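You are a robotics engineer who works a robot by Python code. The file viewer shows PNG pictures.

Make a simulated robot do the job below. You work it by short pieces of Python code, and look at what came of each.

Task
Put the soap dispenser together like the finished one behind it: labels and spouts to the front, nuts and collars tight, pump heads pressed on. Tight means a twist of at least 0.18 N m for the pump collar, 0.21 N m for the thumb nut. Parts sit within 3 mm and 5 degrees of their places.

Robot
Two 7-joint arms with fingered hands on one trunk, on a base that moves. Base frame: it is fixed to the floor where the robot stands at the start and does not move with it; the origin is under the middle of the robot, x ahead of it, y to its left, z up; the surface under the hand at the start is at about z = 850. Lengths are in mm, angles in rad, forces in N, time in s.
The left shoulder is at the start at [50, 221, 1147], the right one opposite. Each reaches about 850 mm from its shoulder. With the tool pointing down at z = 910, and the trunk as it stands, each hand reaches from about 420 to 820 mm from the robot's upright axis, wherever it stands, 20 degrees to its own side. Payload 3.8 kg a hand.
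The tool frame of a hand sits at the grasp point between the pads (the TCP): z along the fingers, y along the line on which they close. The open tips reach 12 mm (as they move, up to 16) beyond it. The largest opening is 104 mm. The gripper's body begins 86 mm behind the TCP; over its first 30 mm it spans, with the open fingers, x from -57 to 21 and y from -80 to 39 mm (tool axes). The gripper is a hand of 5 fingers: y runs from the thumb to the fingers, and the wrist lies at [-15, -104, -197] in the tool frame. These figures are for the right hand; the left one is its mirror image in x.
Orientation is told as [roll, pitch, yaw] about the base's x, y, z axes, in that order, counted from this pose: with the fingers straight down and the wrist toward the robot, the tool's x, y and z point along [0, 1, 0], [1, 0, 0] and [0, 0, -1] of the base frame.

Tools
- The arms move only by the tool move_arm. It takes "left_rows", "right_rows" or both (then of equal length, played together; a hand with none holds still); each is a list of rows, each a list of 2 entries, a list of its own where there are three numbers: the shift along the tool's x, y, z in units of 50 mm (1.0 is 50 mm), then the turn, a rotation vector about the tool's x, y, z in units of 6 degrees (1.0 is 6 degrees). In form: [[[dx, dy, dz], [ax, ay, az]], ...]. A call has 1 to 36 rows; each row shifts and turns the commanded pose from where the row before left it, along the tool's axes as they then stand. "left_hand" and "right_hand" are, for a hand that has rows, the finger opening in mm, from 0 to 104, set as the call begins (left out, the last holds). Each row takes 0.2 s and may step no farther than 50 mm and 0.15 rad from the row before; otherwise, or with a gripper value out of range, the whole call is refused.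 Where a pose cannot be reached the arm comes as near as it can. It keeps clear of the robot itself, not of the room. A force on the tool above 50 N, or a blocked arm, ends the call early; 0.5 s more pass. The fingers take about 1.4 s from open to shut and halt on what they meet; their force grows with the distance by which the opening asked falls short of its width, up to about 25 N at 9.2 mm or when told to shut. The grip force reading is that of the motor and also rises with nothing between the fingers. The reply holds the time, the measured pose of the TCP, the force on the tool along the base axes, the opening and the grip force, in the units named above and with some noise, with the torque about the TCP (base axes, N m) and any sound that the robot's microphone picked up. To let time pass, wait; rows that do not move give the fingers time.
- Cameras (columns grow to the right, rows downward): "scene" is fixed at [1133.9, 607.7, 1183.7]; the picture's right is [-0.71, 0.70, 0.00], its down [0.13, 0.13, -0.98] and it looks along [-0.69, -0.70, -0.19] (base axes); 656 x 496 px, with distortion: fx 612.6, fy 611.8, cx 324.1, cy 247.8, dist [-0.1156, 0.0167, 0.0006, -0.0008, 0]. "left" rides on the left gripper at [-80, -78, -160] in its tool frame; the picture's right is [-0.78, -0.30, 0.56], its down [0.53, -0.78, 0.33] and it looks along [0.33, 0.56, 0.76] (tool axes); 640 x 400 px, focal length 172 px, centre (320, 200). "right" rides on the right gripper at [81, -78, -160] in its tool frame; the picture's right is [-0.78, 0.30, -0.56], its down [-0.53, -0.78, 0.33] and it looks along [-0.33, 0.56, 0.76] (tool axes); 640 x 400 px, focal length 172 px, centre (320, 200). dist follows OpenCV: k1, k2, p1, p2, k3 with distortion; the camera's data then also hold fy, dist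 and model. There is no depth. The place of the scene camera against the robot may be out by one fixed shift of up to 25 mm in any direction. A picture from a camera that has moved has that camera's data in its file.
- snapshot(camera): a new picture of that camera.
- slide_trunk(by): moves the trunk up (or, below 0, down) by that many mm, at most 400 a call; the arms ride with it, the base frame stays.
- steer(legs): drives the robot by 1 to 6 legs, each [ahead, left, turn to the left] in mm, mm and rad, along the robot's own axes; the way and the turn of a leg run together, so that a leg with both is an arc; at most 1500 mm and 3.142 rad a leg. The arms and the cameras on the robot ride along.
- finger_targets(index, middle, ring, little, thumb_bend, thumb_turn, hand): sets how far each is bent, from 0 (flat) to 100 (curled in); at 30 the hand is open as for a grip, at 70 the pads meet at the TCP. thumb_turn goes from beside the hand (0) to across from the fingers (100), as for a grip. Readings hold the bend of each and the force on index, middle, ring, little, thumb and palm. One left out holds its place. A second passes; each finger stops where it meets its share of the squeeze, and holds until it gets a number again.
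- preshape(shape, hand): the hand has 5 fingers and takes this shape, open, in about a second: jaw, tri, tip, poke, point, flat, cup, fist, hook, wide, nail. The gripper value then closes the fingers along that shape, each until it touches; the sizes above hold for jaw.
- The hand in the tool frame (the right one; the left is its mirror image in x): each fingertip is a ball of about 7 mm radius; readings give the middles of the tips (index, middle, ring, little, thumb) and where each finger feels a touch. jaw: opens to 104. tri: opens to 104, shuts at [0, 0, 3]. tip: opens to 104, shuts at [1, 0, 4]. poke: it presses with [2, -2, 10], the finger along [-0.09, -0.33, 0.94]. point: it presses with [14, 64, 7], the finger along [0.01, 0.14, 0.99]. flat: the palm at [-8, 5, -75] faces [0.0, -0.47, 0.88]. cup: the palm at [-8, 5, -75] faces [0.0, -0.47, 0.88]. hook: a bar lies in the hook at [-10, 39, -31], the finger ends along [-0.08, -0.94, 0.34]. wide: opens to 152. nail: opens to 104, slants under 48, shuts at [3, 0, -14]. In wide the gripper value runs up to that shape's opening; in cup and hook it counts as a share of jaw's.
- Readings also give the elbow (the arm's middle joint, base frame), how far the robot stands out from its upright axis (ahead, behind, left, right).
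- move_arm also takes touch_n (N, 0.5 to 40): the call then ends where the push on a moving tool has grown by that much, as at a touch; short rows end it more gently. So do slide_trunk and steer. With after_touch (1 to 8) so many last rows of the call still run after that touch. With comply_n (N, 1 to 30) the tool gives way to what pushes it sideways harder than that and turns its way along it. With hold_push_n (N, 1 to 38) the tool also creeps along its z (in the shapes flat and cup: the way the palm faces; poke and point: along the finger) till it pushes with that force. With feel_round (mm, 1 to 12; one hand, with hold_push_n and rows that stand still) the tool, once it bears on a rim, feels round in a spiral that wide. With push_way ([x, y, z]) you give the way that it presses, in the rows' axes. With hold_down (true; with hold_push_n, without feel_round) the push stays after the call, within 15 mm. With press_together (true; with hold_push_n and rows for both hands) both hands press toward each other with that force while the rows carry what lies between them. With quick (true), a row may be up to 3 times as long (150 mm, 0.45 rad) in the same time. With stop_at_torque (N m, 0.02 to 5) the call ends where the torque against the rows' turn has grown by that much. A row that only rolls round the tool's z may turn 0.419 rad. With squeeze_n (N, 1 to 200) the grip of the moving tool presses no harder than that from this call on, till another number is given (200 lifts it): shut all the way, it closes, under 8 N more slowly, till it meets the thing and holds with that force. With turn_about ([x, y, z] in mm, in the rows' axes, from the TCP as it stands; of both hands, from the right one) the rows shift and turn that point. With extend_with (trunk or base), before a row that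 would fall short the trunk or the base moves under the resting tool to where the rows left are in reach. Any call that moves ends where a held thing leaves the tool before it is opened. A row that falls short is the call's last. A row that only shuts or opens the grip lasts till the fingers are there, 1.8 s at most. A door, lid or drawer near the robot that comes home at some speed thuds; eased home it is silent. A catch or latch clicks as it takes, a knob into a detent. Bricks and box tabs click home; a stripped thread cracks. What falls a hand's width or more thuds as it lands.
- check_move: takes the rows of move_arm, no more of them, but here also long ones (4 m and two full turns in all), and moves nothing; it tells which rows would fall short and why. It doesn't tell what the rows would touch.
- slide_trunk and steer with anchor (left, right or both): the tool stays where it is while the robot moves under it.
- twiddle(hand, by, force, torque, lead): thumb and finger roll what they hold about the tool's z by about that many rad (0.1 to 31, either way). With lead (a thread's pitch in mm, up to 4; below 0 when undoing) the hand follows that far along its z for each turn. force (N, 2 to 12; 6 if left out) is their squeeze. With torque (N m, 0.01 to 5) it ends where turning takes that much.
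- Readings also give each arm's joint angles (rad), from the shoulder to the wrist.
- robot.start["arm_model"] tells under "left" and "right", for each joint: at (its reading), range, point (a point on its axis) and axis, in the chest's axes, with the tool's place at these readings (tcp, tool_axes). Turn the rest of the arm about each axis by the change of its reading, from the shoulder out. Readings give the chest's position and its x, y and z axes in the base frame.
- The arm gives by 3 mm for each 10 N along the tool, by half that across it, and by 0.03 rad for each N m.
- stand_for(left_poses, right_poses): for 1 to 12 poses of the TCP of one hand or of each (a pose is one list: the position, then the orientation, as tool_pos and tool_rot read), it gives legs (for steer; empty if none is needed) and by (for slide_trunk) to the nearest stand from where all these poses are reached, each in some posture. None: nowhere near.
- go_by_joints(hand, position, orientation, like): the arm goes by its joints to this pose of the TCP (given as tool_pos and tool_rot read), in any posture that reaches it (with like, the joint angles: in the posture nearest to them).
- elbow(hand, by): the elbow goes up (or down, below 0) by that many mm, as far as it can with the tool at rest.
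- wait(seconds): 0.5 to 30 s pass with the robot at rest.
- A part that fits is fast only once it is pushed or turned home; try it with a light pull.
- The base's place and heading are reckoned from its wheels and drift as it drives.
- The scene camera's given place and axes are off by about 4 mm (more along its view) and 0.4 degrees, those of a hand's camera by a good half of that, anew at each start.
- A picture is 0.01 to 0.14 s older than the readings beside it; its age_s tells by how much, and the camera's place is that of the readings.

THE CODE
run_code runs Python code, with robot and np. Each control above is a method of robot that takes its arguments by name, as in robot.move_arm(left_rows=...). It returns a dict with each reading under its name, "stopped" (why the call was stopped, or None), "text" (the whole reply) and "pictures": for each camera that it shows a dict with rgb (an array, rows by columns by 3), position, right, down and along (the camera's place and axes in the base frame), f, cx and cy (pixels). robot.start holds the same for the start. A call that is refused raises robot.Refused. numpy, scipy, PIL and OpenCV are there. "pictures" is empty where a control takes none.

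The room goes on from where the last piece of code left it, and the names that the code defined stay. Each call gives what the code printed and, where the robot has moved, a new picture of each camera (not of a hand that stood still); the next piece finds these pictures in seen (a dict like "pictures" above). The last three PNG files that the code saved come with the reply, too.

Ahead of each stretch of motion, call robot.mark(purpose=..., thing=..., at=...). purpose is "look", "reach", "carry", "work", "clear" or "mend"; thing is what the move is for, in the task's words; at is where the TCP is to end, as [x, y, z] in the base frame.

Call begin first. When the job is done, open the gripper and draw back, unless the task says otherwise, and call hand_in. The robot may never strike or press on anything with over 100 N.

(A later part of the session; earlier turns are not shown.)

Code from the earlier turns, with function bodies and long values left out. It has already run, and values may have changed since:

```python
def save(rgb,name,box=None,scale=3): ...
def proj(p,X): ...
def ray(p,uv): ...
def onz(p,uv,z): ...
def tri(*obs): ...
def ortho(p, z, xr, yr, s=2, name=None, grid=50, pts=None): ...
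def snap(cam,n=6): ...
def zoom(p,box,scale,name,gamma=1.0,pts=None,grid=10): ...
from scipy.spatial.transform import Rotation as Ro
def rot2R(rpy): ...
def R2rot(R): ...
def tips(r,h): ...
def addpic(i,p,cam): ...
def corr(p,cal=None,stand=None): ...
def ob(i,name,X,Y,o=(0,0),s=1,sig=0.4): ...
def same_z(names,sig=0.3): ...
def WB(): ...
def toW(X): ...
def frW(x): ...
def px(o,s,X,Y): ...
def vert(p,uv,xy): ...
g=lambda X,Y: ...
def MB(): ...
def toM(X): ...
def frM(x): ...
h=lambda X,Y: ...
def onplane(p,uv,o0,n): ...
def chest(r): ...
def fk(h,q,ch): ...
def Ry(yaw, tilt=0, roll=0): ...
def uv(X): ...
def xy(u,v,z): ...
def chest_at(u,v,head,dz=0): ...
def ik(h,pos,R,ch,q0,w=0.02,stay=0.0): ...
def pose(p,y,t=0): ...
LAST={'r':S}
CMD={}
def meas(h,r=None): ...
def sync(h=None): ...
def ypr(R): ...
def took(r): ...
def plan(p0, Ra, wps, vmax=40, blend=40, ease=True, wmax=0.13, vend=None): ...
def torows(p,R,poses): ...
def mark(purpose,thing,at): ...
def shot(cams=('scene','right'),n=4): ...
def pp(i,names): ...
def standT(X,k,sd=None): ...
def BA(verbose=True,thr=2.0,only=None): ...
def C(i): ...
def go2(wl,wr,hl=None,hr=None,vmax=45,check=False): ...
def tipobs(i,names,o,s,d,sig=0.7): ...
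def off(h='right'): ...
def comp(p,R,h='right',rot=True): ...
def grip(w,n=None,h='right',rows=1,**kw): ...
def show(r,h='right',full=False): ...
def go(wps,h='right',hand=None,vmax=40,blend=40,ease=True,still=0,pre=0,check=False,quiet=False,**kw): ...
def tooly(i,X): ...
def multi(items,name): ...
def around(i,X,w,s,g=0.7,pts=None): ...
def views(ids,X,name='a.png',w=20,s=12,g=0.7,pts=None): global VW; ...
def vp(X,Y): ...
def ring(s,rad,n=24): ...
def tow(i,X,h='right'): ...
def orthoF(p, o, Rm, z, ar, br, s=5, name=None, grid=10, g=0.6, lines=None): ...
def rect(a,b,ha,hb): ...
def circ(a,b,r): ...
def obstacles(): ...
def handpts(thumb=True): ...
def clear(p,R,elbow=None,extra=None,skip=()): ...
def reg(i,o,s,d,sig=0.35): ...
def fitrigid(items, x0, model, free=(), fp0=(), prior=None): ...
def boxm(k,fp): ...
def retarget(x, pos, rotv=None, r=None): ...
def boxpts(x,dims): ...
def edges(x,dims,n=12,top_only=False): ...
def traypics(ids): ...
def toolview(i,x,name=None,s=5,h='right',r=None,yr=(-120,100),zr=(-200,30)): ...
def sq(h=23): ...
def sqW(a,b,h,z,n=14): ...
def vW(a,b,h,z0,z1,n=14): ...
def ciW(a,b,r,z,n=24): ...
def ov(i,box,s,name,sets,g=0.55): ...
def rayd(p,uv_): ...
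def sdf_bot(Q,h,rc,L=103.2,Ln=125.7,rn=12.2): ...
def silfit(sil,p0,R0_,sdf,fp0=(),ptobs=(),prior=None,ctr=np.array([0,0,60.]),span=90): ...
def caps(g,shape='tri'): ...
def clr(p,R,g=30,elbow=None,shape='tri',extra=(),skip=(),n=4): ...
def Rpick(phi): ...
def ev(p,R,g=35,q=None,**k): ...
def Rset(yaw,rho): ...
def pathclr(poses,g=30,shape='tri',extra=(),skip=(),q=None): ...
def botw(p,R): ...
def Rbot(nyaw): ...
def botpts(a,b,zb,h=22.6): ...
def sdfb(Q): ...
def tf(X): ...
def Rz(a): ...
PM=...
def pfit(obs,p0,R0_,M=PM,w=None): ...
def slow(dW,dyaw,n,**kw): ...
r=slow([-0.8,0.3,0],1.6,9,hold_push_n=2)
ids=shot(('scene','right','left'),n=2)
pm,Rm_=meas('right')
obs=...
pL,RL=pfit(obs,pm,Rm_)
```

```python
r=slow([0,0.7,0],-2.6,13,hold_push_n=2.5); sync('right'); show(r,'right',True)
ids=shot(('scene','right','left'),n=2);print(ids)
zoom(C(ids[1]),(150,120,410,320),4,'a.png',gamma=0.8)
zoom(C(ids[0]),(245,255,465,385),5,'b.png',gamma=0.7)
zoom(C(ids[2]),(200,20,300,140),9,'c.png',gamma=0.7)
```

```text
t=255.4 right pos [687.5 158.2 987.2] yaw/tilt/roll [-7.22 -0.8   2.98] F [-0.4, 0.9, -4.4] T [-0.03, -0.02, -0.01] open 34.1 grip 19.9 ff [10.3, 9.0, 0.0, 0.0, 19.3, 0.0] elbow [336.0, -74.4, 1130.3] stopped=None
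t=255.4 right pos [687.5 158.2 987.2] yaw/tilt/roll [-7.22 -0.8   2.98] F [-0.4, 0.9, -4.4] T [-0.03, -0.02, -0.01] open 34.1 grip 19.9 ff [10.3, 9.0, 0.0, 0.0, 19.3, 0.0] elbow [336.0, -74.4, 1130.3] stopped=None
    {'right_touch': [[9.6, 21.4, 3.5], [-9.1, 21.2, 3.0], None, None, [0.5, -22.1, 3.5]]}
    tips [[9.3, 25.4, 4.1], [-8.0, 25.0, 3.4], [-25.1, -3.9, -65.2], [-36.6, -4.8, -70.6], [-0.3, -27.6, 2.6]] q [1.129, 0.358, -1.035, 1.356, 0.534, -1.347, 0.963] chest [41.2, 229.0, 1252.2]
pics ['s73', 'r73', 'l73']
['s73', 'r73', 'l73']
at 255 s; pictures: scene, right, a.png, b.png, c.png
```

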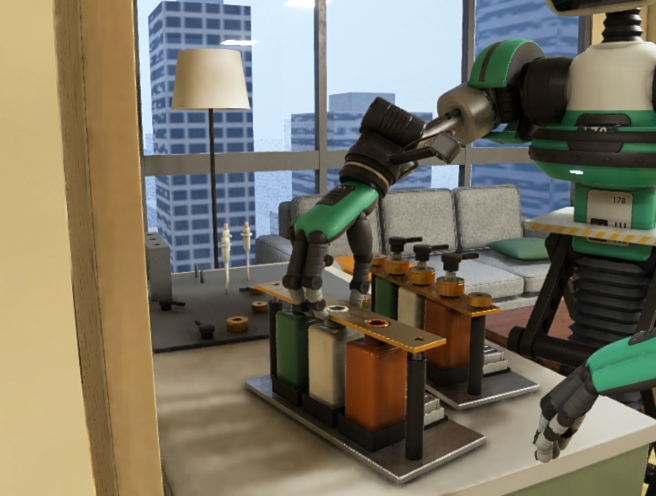

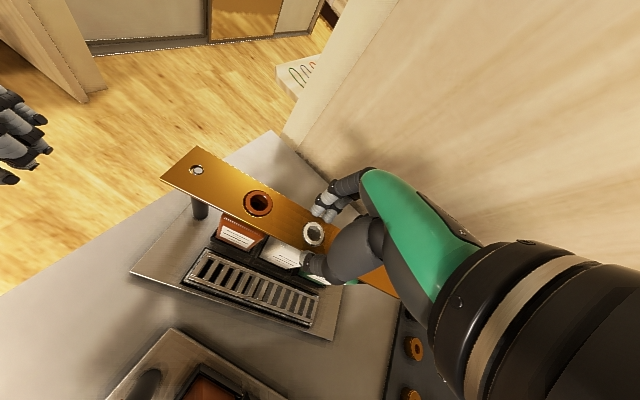

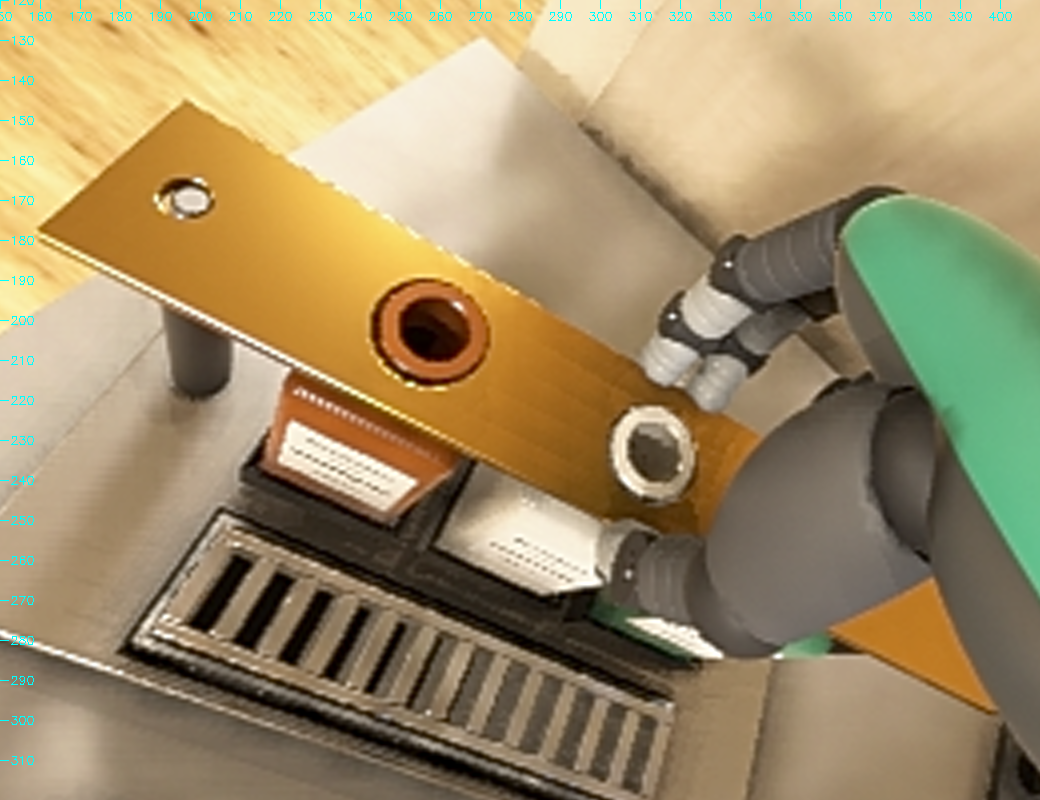

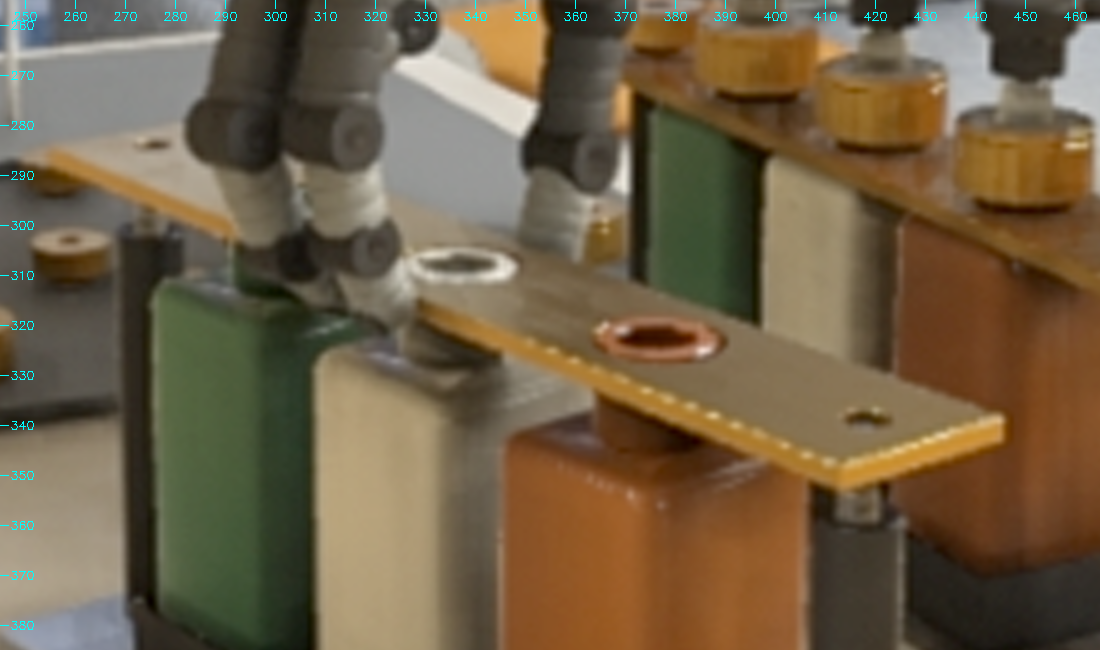

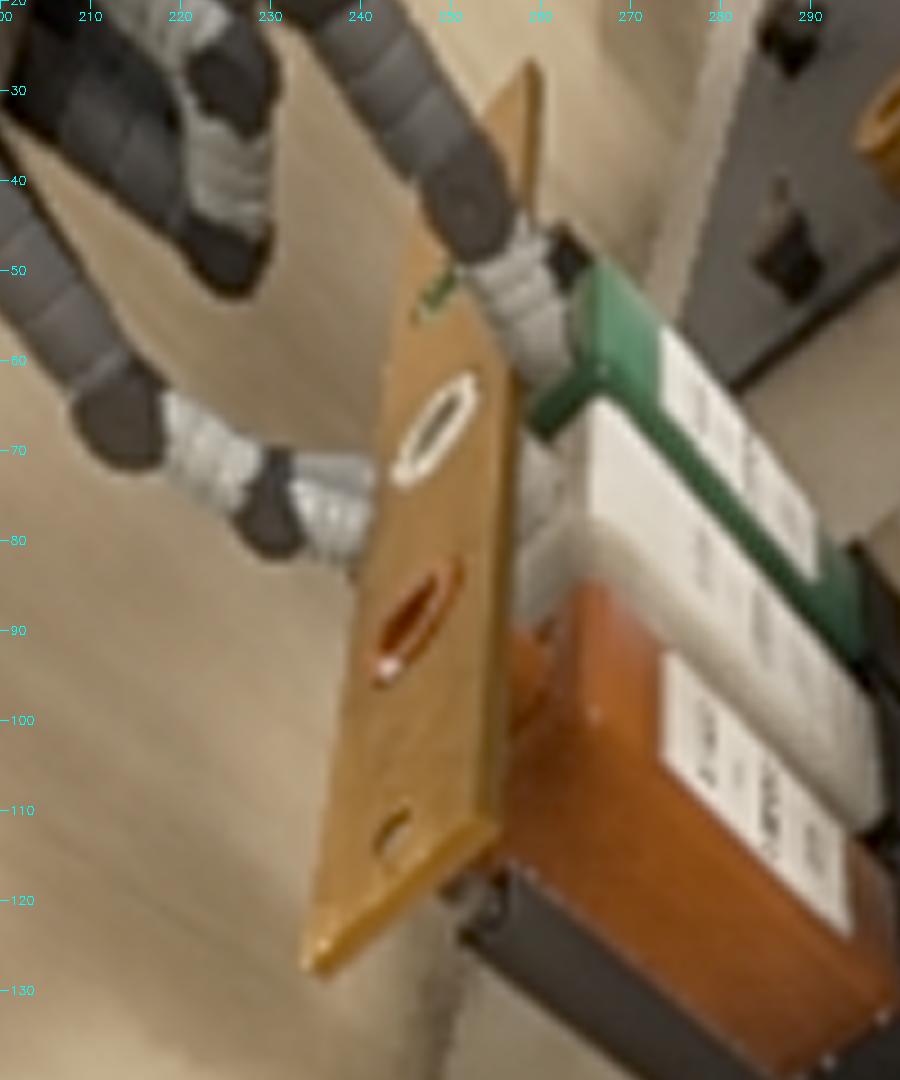

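```python
pc,Rc=CMD['right']
r=go([(pc+[0,0,-21],Rc)],vmax=3,ease=False,touch_n=6); show(r,'right',True)
ids=shot(('scene','right','left'),n=2);print(ids)
zoom(C(ids[1]),(150,120,410,320),4,'a.png',gamma=0.8)
zoom(C(ids[0]),(245,255,465,385),5,'b.png',gamma=0.7)
zoom(C(ids[2]),(200,20,300,140),9,'c.png',gamma=0.7)
```

```text
t=257.4 right pos [688.  158.  973.6] yaw/tilt/roll [-7.39 -0.74  2.98] F [0.8, -2.0, -3.3] T [-0.03, 0.0, -0.03] open 34.2 grip 20.2 ff [10.6, 9.4, 0.0, 0.1, 19.3, 0.0] elbow [333.2, -71.0, 1124.9] stopped=stopped in row 7 (right hand): the force on the tool changed by as much as was asked; the commanded pose now lies on the row's line, as far along as the tool got
    cmd-meas [-0.5  0.2  0. ] [-0.01 -0.06  0.17] rows 7
t=257.4 right pos [688.  158.  973.6] yaw/tilt/roll [-7.39 -0.74  2.98] F [0.8, -2.0, -3.3] T [-0.03, 0.0, -0.03] open 34.2 grip 20.2 ff [10.6, 9.4, 0.0, 0.1, 19.3, 0.0] elbow [333.2, -71.0, 1124.9] stopped=stopped in row 7 (right hand): the force on the tool changed by as much as was asked; the commanded pose now lies on the row's line, as far along as the tool got
    {'right_touch': [[9.4, 21.8, 3.8], [-7.6, 21.4, 4.2], None, None, [-0.2, -22.4, 2.8]]}
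    tips [[9.3, 25.4, 4.1], [-8.2, 24.4, 3.9], [-25.1, -3.9, -65.2], [-36.6, -4.8, -70.6], [-0.3, -27.6, 2.6]] q [1.11, 0.351, -1.04, 1.335, 0.517, -1.319, 0.965] chest [41.0, 229.0, 1252.2]
pics ['s74', 'r74', 'l74']
['s74', 'r74', 'l74']
at 257 s; pictures: scene, right, a.png, b.png, c.png
```

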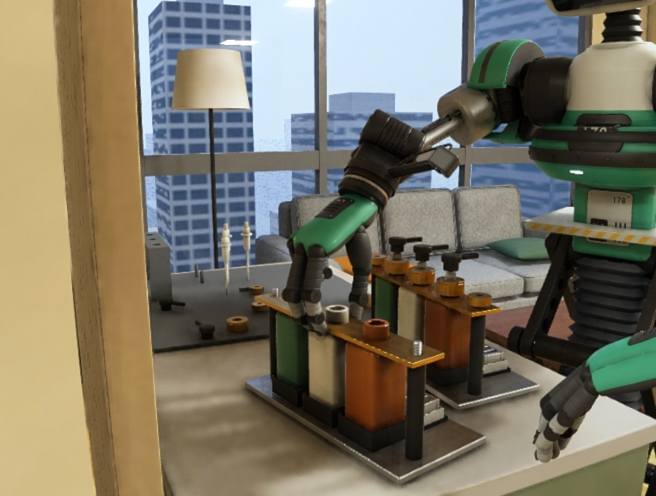

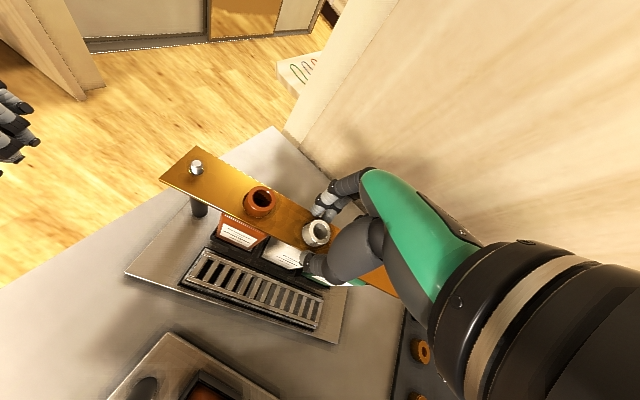

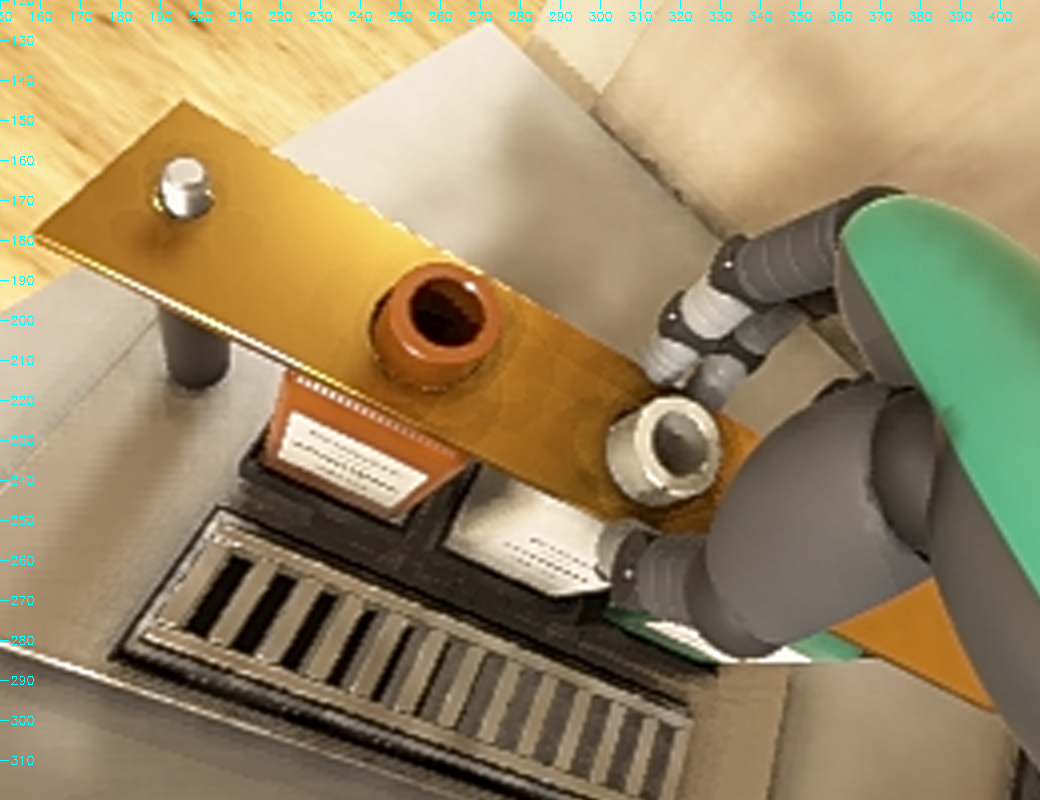

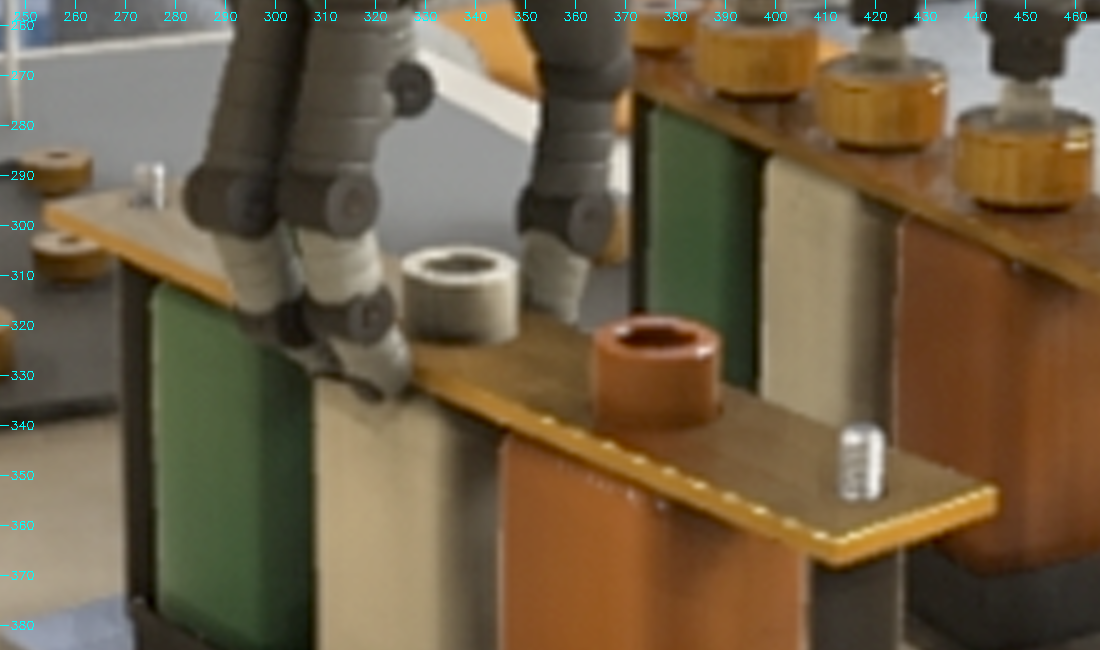

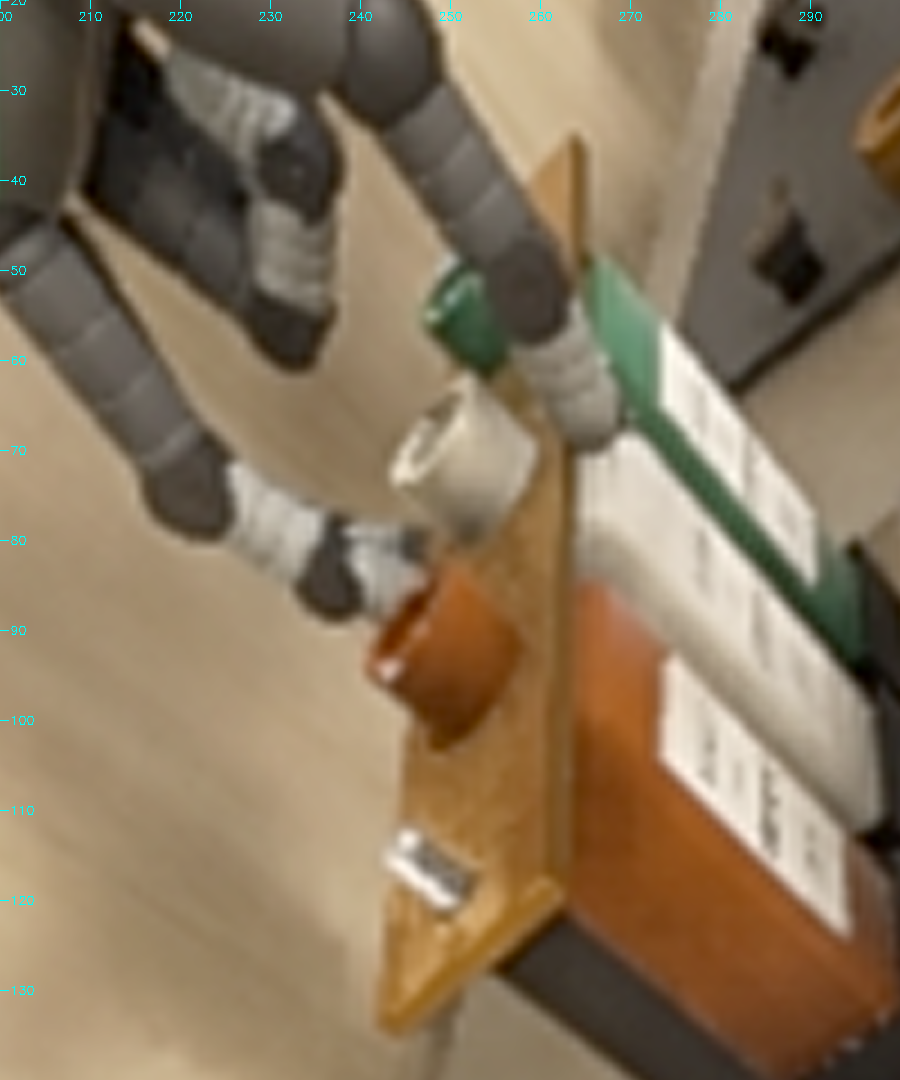

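```python
pc,Rc=CMD['right']
mark('clear','top plate',pc+[0,0,45])
r=go([(pc+[0,0,45],Ry(-7.4,-0.7,1))],hand=56,pre=2,vmax=22)
nA=np.array([497.5,-223,873.])
mark('reach','thumb nut',nA)
r=took(robot.preshape(shape='tip',hand='right')); show(LAST['r'],'right',True)
ids=shot(('scene','right','left'),n=3);print(ids)
PLW=np.array([frW(np.array([a,b,110.0])) for a in(-22,22) for b in np.linspace(-140,140,40)])
ov(ids[0],(245,255,465,385),5,'b.png',[PLW],g=0.7)
for nme,P_ in (('nutA',(497.5,-223)),('nutB',(426.4,-319))):
    for yaw in(-110,-95,-80,-60,-40,-21,0,20,45):
        q_,t=ev(np.array([*P_,872.5]),Ry(yaw),30,skip=(nme,'mat'),shape='tip'); print(nme,yaw,t)
```

```text
t=260.2 right pos [ 688.2  157.8 1016.9] yaw/tilt/roll [-7.85 -0.69  1.03] F [-0.5, 0.2, 0.6] T [0.02, 0.0, -0.01] open 57.7 grip 0.2 ff [0.0, 0.0, 0.0, 0.0, 0.0, 0.0] elbow [342.1, -67.3, 1143.9] stopped=None
    cmd-meas [-0.7  0.4  1.7] [-0.03 -0.01  0.45] rows 6
t=261.1 right pos [ 688.2  157.8 1016.9] yaw/tilt/roll [-7.85 -0.69  1.03] F [0.7, -0.1, 0.2] T [-0.01, -0.01, -0.02] open 94.4 grip 0.1 ff [0.0, 0.0, 0.1, 0.1, 0.1, 0.0] elbow [342.1, -67.3, 1143.9] stopped=None
    tips [[0.5, 54.1, 3.6], [-9.3, -2.6, -44.6], [-24.6, -7.2, -55.8], [-35.6, -8.0, -62.4], [0.0, -58.8, 2.3]] q [1.18, 0.333, -1.016, 1.349, 0.536, -1.429, 0.937] chest [39.8, 228.7, 1252.0]
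pics ['s75', 'r75', 'l75']
['s75', 'r75', 'l75']
nutA -110 (0.1, 0.02, 'mg', 0.3, 5, 'elb', array([ 235., -235., 1189.]), [('colB', 15), ('colA', 53), ('headC', 54), ('nutB', 56)])
nutA -95 (0.1, 0.02, 'mg', 0.37, 5, 'elb', array([ 210., -247., 1182.]), [('colB', 14), ('headC', 60), ('colA', 62), ('nutB', 63)])
nutA -80 (0.0, 0.01, 'mg', 0.47, 5, 'elb', array([ 184., -258., 1176.]), [('colB', 18), ('headC', 53), ('nutB', 63), ('pump1', 71)])
nutA -60 (0.0, 0.01, 'mg', 0.67, 3, 'elb', array([ 149., -269., 1176.]), [('colB', 27), ('headC', 43), ('nutB', 63), ('pump1', 66)])
nutA -40 (0.0, 0.0, 'mg', 0.63, 3, 'elb', array([ 122., -278., 1190.]), [('headC', 37), ('colB', 38), ('pump1', 61), ('nutB', 69)])
nutA -21 (0.0, 0.0, 'mg', 0.64, 3, 'elb', array([ 111., -283., 1215.]), [('headC', 39), ('colB', 48), ('colA', 58), ('pump1', 64)])
nutA 0 (0.0, 0.0, 'mg', 0.73, 3, 'elb', array([ 107., -285., 1227.]), [('colA', 45), ('colB', 47), ('headC', 47), ('pump1', 69)])
nutA 20 (0.0, 0.01, 'mg', 0.86, 3, 'elb', array([ 106., -283., 1208.]), [('colB', 35), ('colA', 37), ('pump1', 57), ('headC', 59)])
nutA 45 (0.2, 0.03, 'mg', 0.92, 4, 'elb', array([ 122., -273., 1170.]), [('colB', 18), ('colA', 39), ('pump1', 39), ('nutB', 58)])
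nutB -110 (0.1, 0.01, 'mg', 0.41, 5, 'elb', array([ 150., -274., 1199.]), [('pump1', 20), ('pump3', 43), ('pump2', 44), ('nutA', 60)])
nutB -95 (0.0, 0.01, 'mg', 0.53, 5, 'elb', array([ 127., -279., 1205.]), [('pump1', 15), ('pump2', 42), ('pump3', 50), ('nutA', 66)])
nutB -80 (0.0, 0.01, 'mg', 0.68, 3, 'elb', array([ 109., -284., 1222.]), [('pump1', 10), ('pump3', 44), ('pump2', 46), ('nutA', 74)])
nutB -60 (0.0, 0.0, 'mg', 0.63, 3, 'elb', array([  95., -286., 1257.]), [('pump1', -5), ('pump3', 38), ('pump2', 46), ('nutA', 86)])
nutB -40 (0.0, 0.0, 'mg', 0.63, 3, 'elb', array([  83., -285., 1278.]), [('pump1', -12), ('pump2', 38), ('pump3', 40), ('nutA', 98)])
nutB -21 (0.0, 0.0, 'mg', 0.69, 3, 'elb', array([  80., -284., 1291.]), [('pump1', 1), ('pump2', 40), ('pump3', 46), ('nutA', 89)])
nutB 0 (0.0, 0.02, 'mg', 0.81, 1, 'elb', array([  68., -285., 1273.]), [('pump1', -7), ('pump3', 38), ('pump2', 46), ('nutA', 74)])
nutB 20 (0.1, 0.03, 'mg', 0.5, 4, 'elb', array([  71., -287., 1251.]), [('pump1', -17), ('pump3', 24), ('pump2', 41), ('nutA', 61)])
nutB 45 (0.0, 0.0, 'mg', 0.99, 1, 'elb', array([ 104., -285., 1235.]), [('pump1', -10), ('pump3', 13), ('pump2', 23), ('nutA', 53)])
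at 262 s; pictures: scene, right, b.png
```

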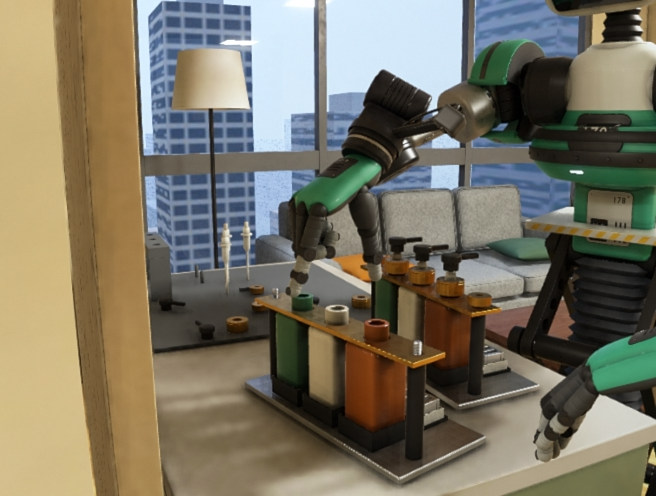

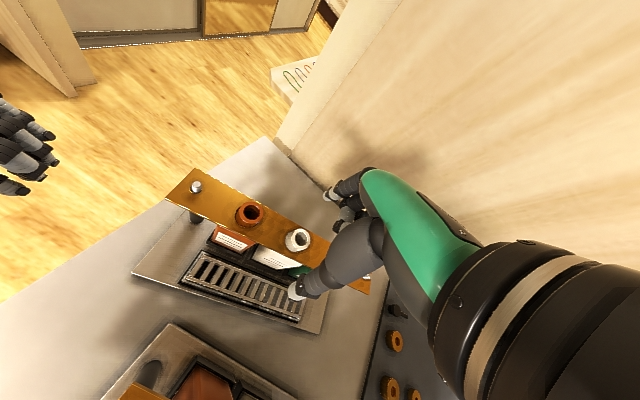

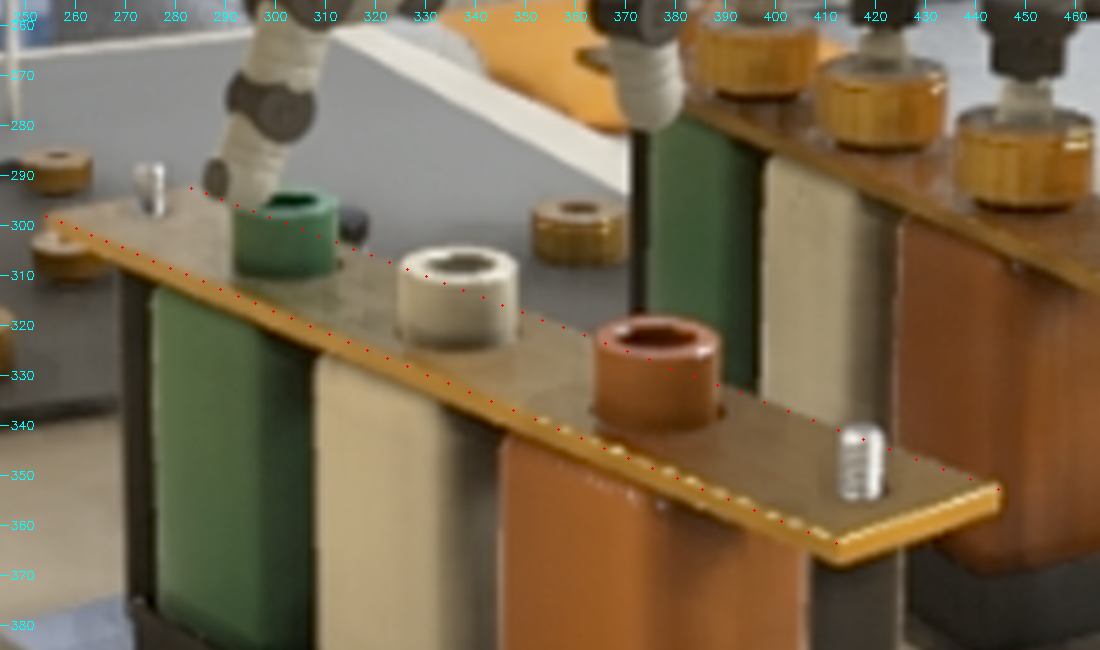

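```python
def blob(i,X,w=16,s=14,name='a.png',rad=15.5,g=0.8):
    u_=proj(C(i),np.array(X,float)); box=(int(u_[0]-w),int(u_[1]-w),int(u_[0]+w),int(u_[1]+w))
    ov(i,box,s,name,[np.array([np.array(X)+[rad*np.cos(t),rad*np.sin(t),0] for t in np.linspace(0,6.28,24)]+[X])],g=g); return box[:2]
print(onz(C('r56'),(234,88.3),873),onz(C('r55'),(231,96.5),873))
nA=np.array([497.0,-223.0,873.])
pm,Rm_=meas('right'); CMD['right']=(CMD['right'][0],Rm_.copy())
Rt=Ry(-10)
wps=[(np.array([640,20,1045.]),Rt),(nA+[15,25,90],Rt),(nA+[2,0,28],Rt)]
poses=go(wps,check=True,vmax=45); pathclr(poses,32,shape='tip')
r=go(wps,hand=45,vmax=45); show(r,'right',True)
ids=shot(('scene','right'),n=3);print(ids)
print(blob(ids[1],nA,24,16,'a.png')); print(blob(ids[0],nA,24,16,'b.png'))
```

```text
[ 496.42 -221.57  873.  ] [ 493.95 -223.57  873.  ]
13 every row is in reach
margin 0.55 [('nutA', 22), ('creamN', 30), ('mat', 31), ('greenN', 33), ('cream', 47), ('post1', 47), ('headC', 51)]
t=267.4 right pos [ 501.2 -223.8  899.8] yaw/tilt/roll [-9.68 -0.29  0.11] F [0.5, -0.1, 0.5] T [-0.01, -0.01, 0.0] open 44.7 grip 0.1 ff [0.0, 0.0, 0.1, 0.0, 0.0, 0.0] elbow [103.9, -285.4, 1240.2] stopped=None
    cmd-meas [-2.2  0.8  1.2] [-0.06  0.3  -0.32] rows 13
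t=267.4 right pos [ 501.2 -223.8  899.8] yaw/tilt/roll [-9.68 -0.29  0.11] F [0.5, -0.1, 0.5] T [-0.01, -0.01, 0.0] open 44.7 grip 0.1 ff [0.0, 0.0, 0.1, 0.0, 0.0, 0.0] elbow [103.9, -285.4, 1240.2] stopped=None
    tips [[-0.8, 29.8, 4.0], [-9.4, -4.6, -46.4], [-25.0, -7.6, -54.9], [-35.6, -8.0, -62.4], [-0.1, -29.5, 3.0]] q [0.471, 1.587, -0.88, 1.868, 0.92, -0.6, 0.841] chest [39.8, 228.5, 1251.6]
pics ['s76', 'r76']
['s76', 'r76']
(278, 214)
(234, 278)
at 267 s; pictures: scene, right, a.png, b.png
```

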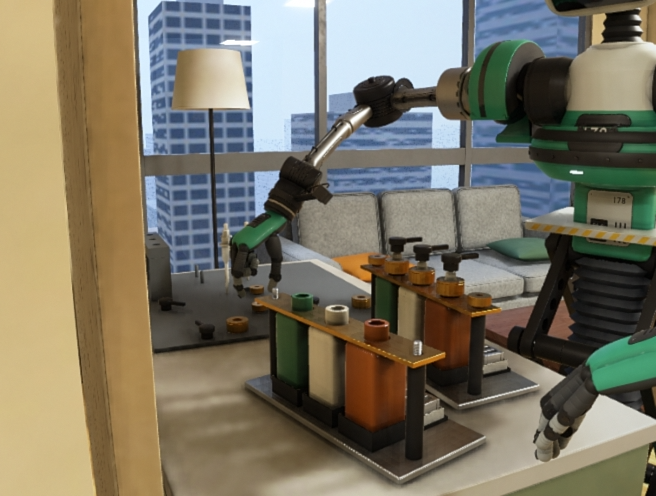

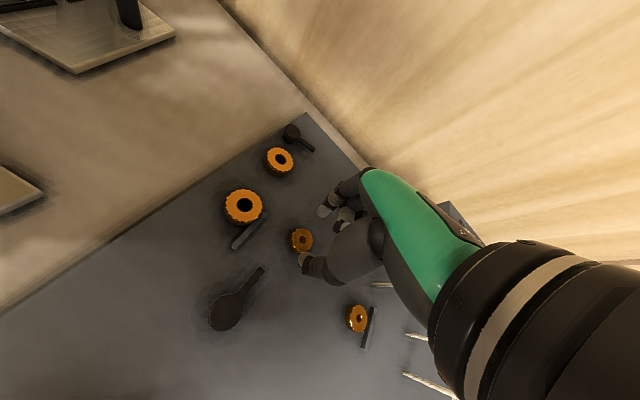

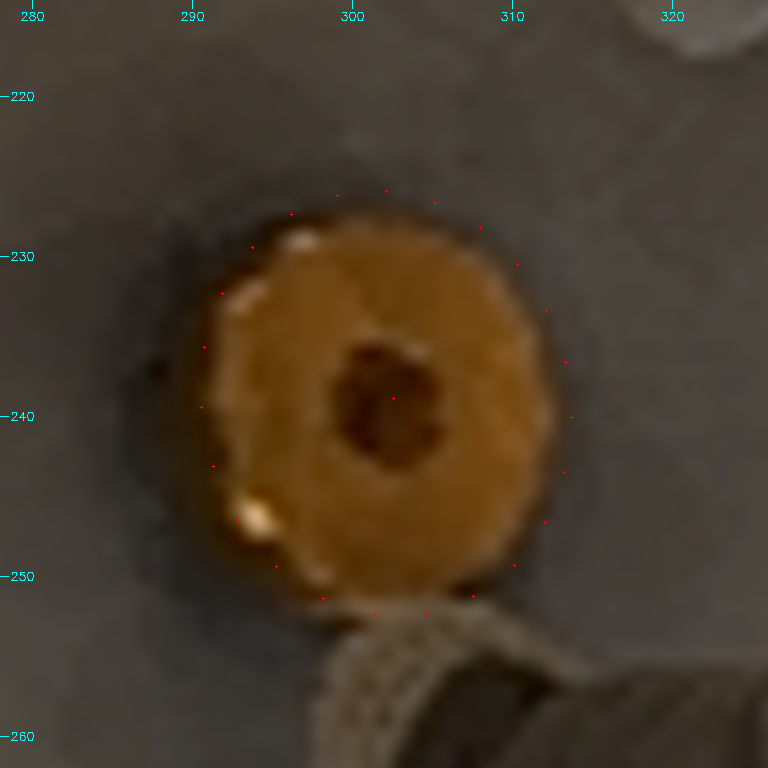

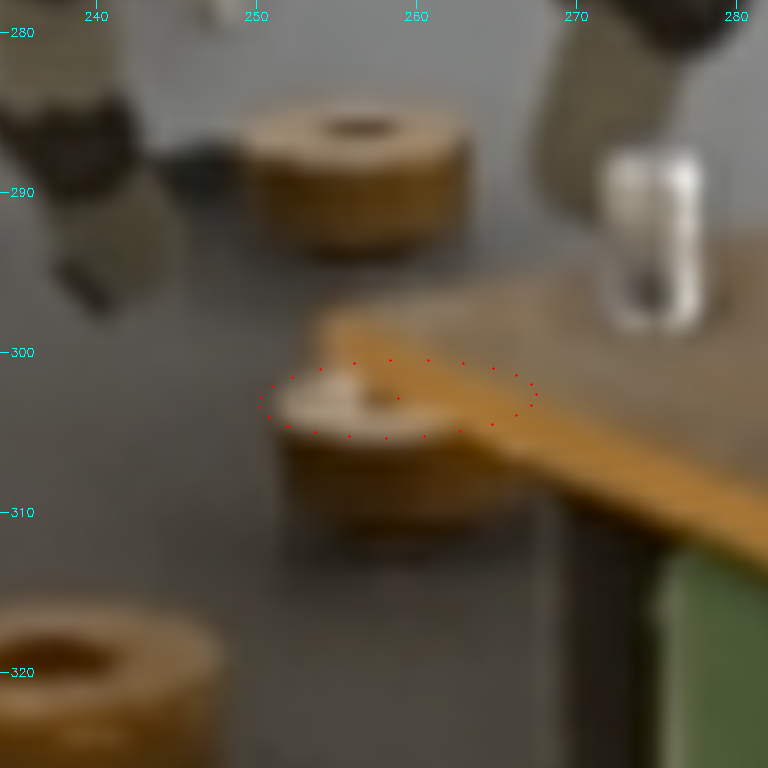

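```python
nA=onz(C('r76'),px((278,214),16,387,406),873); print(nA)
pm,Rm_=meas('right'); pc,Rc=CMD['right']; off_=pc-pm
Rt=Ry(-9.7); Rct=Rc@Rm_.T@Rt
tgt=np.array([nA[0],nA[1],872.0])+Rt[:,1]*0.5
r=go([(tgt+off_+[0,0,10],Rct),(tgt+off_,Rct)],vmax=10,blend=5,touch_n=4)
e=Rt.T@(meas('right')[0]-tgt); print(e)
if abs(e[0])>1.2 or abs(e[1])>2:
    pc,Rc=CMD['right']; r=go([(pc-Rt@np.array([e[0],e[1],0])*0.8,Rc)],hand=0,squeeze_n=10,vmax=3,ease=False,still=4)
else: r=grip(0,10,rows=4)
show(r,'right',True)
mark('carry','thumb nut',[670.8,34.7,985])
pc,Rc=CMD['right']
r=go([(pc+[0,0,25],Rc)],vmax=14); show(r,'right',True)
ids=shot(('scene','right'),n=3);print(ids)
pm,Rm_=meas('right')
print(blob(ids[1],pm+Rm_@[0,-0.5,-1],24,16,'a.png',14.3)); print(blob(ids[0],pm+Rm_@[0,-0.5,-1],24,16,'b.png',14.3))
```

```text
[ 496.25 -222.67  873.  ]
t=269.1 right pos [ 496.4 -224.8  870.9] yaw/tilt/roll [-9.68  0.46  0.  ] F [-0.3, 0.8, -1.4] T [0.04, 0.02, 0.03] open 44.7 grip 0.1 ff [0.1, 0.1, 0.0, 0.1, 0.0, 0.1] elbow [108.5, -283.6, 1226.0] stopped=None
    cmd-meas [-1.9  2.8  2.3] [-0.14 -0.15 -0.33] rows 5
[-2.08  0.01  1.1 ]
t=270.5 right pos [ 495.4 -222.2  871. ] yaw/tilt/roll [-9.68  0.46  0.  ] F [0.7, -0.7, -0.9] T [0.0, -0.03, 0.01] open 26.5 grip 10.3 ff [6.2, 0.1, 0.0, 0.0, 6.6, 0.0] elbow [108.5, -283.6, 1226.0] stopped=None
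    {'right_mean force': [0.31, 0.29, 0.05]}
    cmd-meas [-0.6  1.9  2.2] [-0.14 -0.15 -0.33] rows 5
t=270.5 right pos [ 495.4 -222.2  871. ] yaw/tilt/roll [-9.68  0.46  0.  ] F [0.7, -0.7, -0.9] T [0.0, -0.03, 0.01] open 26.5 grip 10.3 ff [6.2, 0.1, 0.0, 0.0, 6.6, 0.0] elbow [108.5, -283.6, 1226.0] stopped=None
    {'right_mean force': [0.31, 0.29, 0.05], 'right_touch': [[-1.6, 13.7, 3.4], None, None, None, [-0.4, -16.0, 3.0]]}
    tips [[1.0, 18.0, 4.2], [-9.0, -3.9, -49.1], [-25.1, -7.4, -56.8], [-36.2, -8.2, -64.1], [1.0, -22.1, 3.0]] q [0.443, 1.538, -0.902, 1.834, 0.848, -0.581, 0.88] chest [39.9, 228.5, 1251.6]
t=271.8 right pos [ 496.  -222.   892.7] yaw/tilt/roll [-9.68  0.46  0.11] F [-0.8, 0.9, 0.7] T [-0.02, 0.01, -0.02] open 10.5 grip 0.1 ff [0.1, 0.0, 0.0, 0.0, 0.0, 0.0] elbow [105.8, -287.1, 1236.9] stopped=stopped in row 4 (right hand): the held thing left the tool; the commanded pose is now the measured one
    cmd-meas [-1.2  1.7 -0. ] [-0.26 -0.13 -0.33] rows 4
t=271.8 right pos [ 496.  -222.   892.7] yaw/tilt/roll [-9.68  0.46  0.11] F [-0.8, 0.9, 0.7] T [-0.02, 0.01, -0.02] open 10.5 grip 0.1 ff [0.1, 0.0, 0.0, 0.0, 0.0, 0.0] elbow [105.8, -287.1, 1236.9] stopped=stopped in row 4 (right hand): the held thing left the tool; the commanded pose is now the measured one
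    tips [[1.6, 10.7, 3.3], [-8.8, -4.1, -46.6], [-24.8, -6.7, -54.4], [-36.6, -8.1, -61.6], [0.2, -15.1, 3.6]] q [0.457, 1.581, -0.881, 1.873, 0.902, -0.604, 0.857] chest [40.0, 228.5, 1251.6]
pics ['s77', 'r77']
['s77', 'r77']
(292, 208)
(235, 267)
at 272 s; pictures: scene, right, a.png, b.png
```

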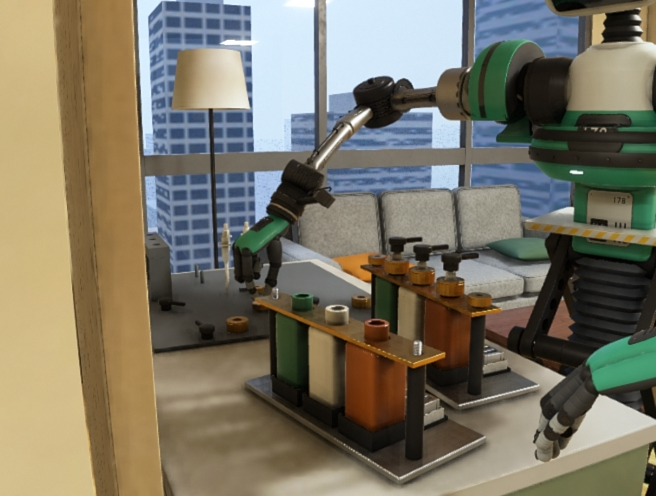

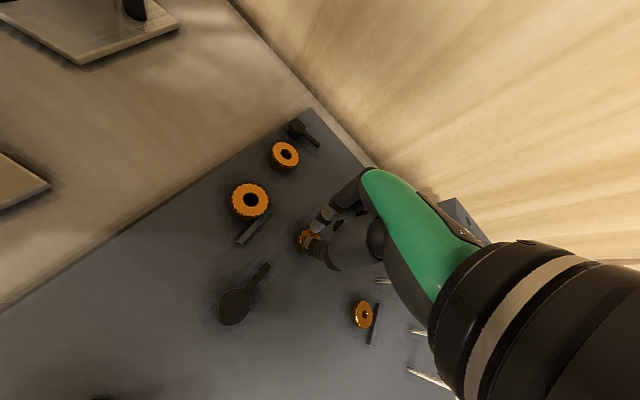

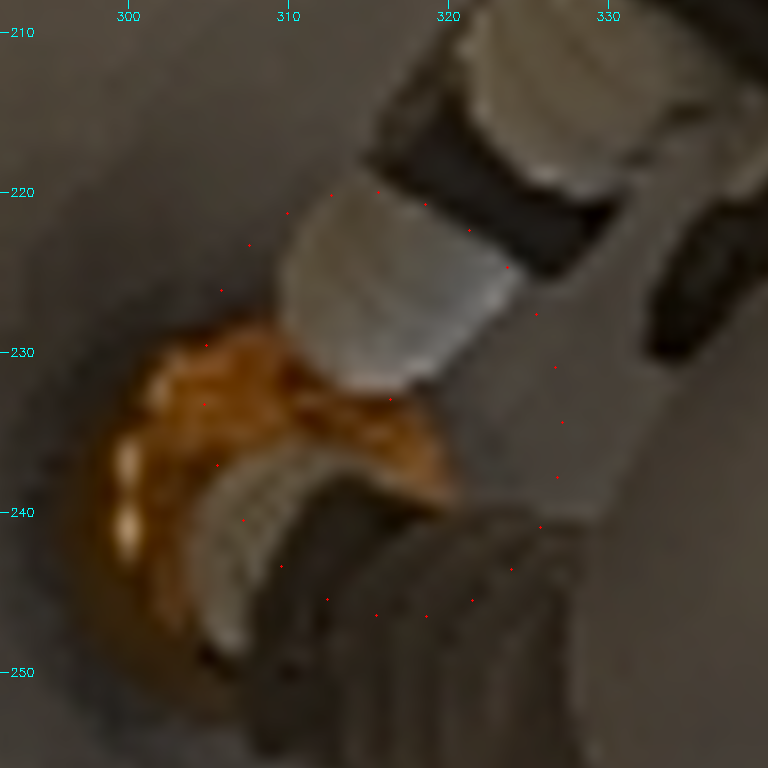

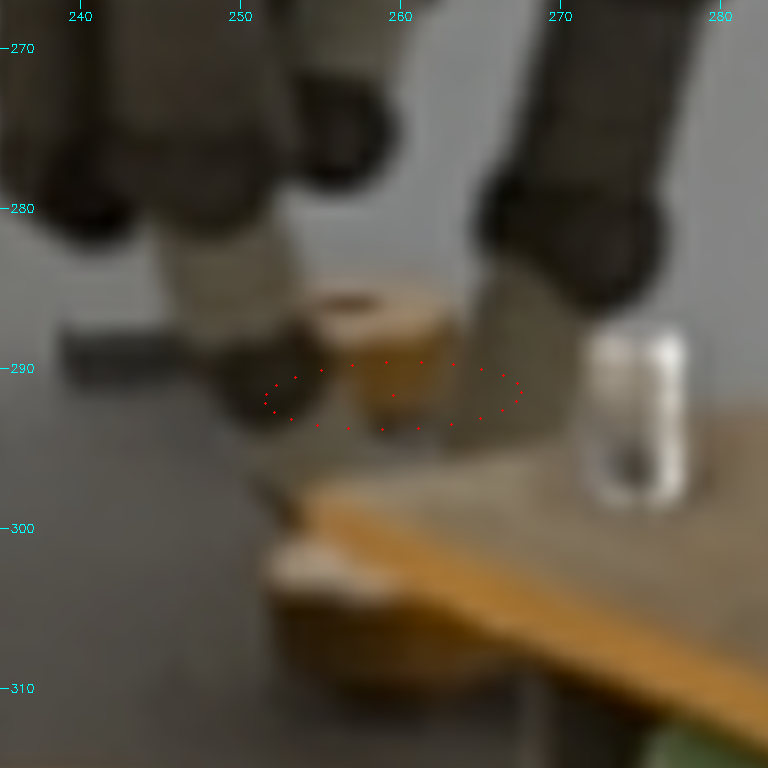

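```python
print(LAST['r']['text'][:100])
print(blob('r77',nA,24,16,'a.png',14.3,0.6)); print(blob('s77',nA,14,28,'b.png',14.3,0.6))
zoom(C('r52'),(215,55,260,100),18,'c.png',gamma=0.6)
```

```text
t: 271.8
left_tool_pos: [662.9, 472.9, 911.6]
left_tool_rot: [0.006, -0.002, -1.485]
left_force: [1.
(283, 211)
(245, 288)
at 272 s; pictures: a.png, b.png, c.png
```

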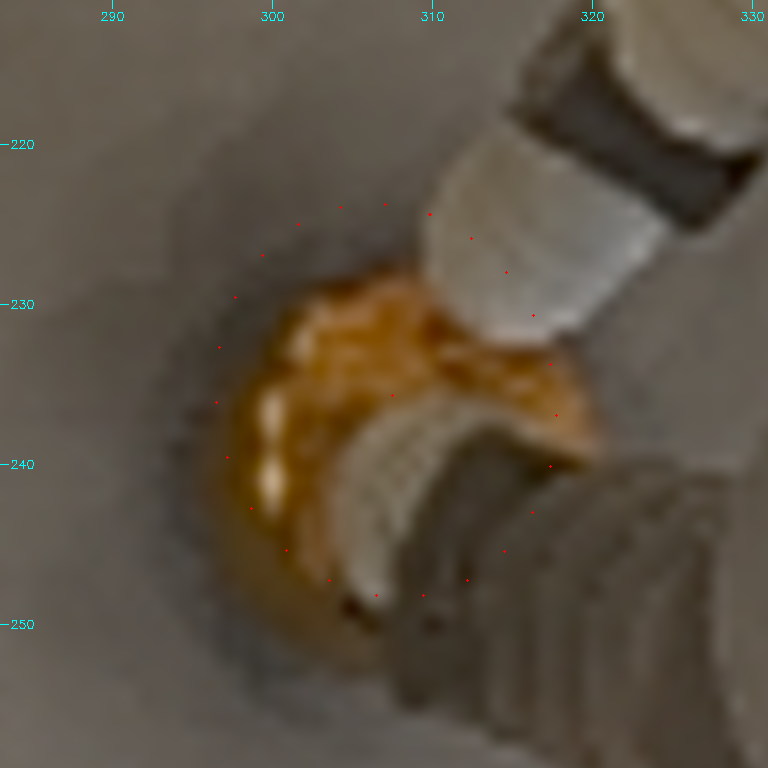

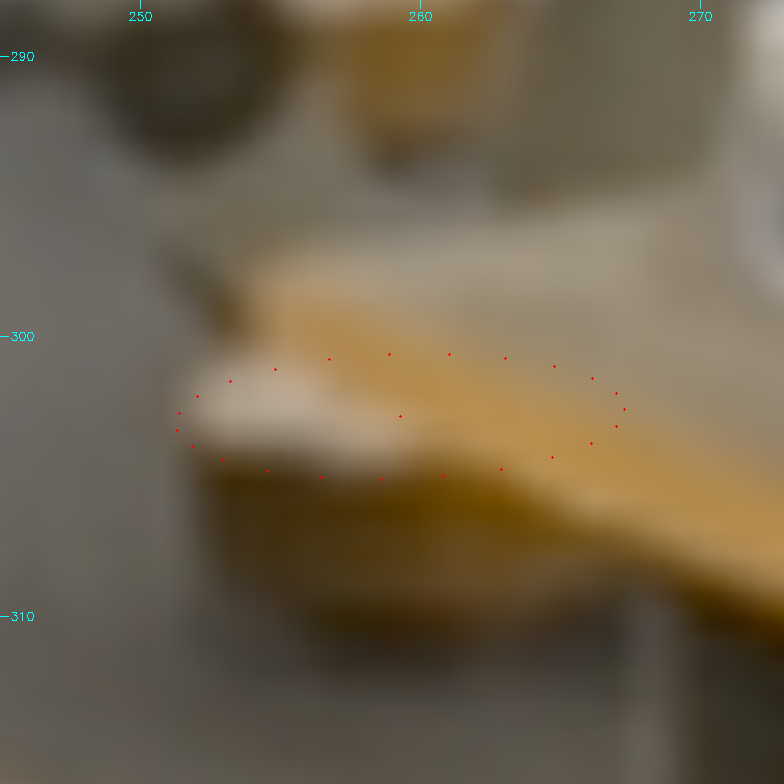

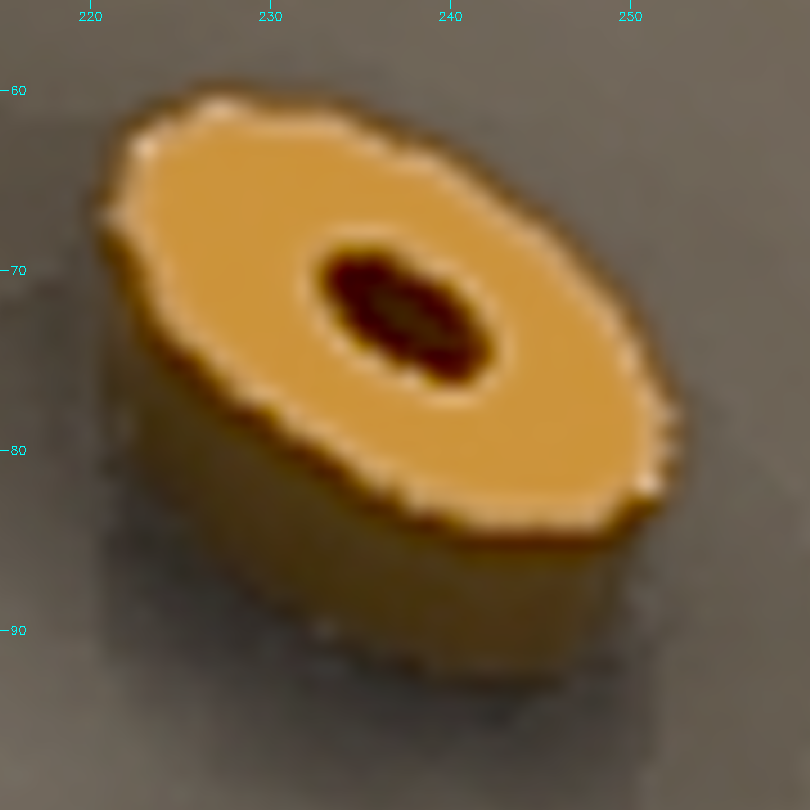

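```python
mark('mend','thumb nut',[493,-225,872])
r=took(robot.preshape(shape='tri',hand='right')); show(LAST['r'],'right',True)
ids=shot(('scene','right'),n=3);print(ids)
print(blob(ids[1],nA,24,16,'a.png',14.3,0.6)); print(blob(ids[0],nA,14,28,'b.png',14.3,0.6))
```

```text
t=272.9 right pos [ 495.9 -222.1  892.8] yaw/tilt/roll [-9.68  0.46  0.11] F [0.1, 1.0, 0.8] T [-0.02, 0.02, 0.0] open 96.3 grip 0.1 ff [0.1, 0.1, 0.1, 0.1, 0.0, 0.1] elbow [105.8, -287.1, 1236.9] stopped=None
    tips [[6.3, 50.6, 4.9], [-8.9, 56.4, 4.3], [-24.8, -6.7, -54.4], [-36.6, -8.1, -61.6], [0.4, -57.0, 2.8]] q [0.457, 1.581, -0.883, 1.873, 0.902, -0.604, 0.857] chest [39.8, 228.5, 1251.6]
pics ['s78', 'r78']
['s78', 'r78']
(283, 211)
(245, 288)
at 273 s; pictures: scene, right, a.png, b.png
```

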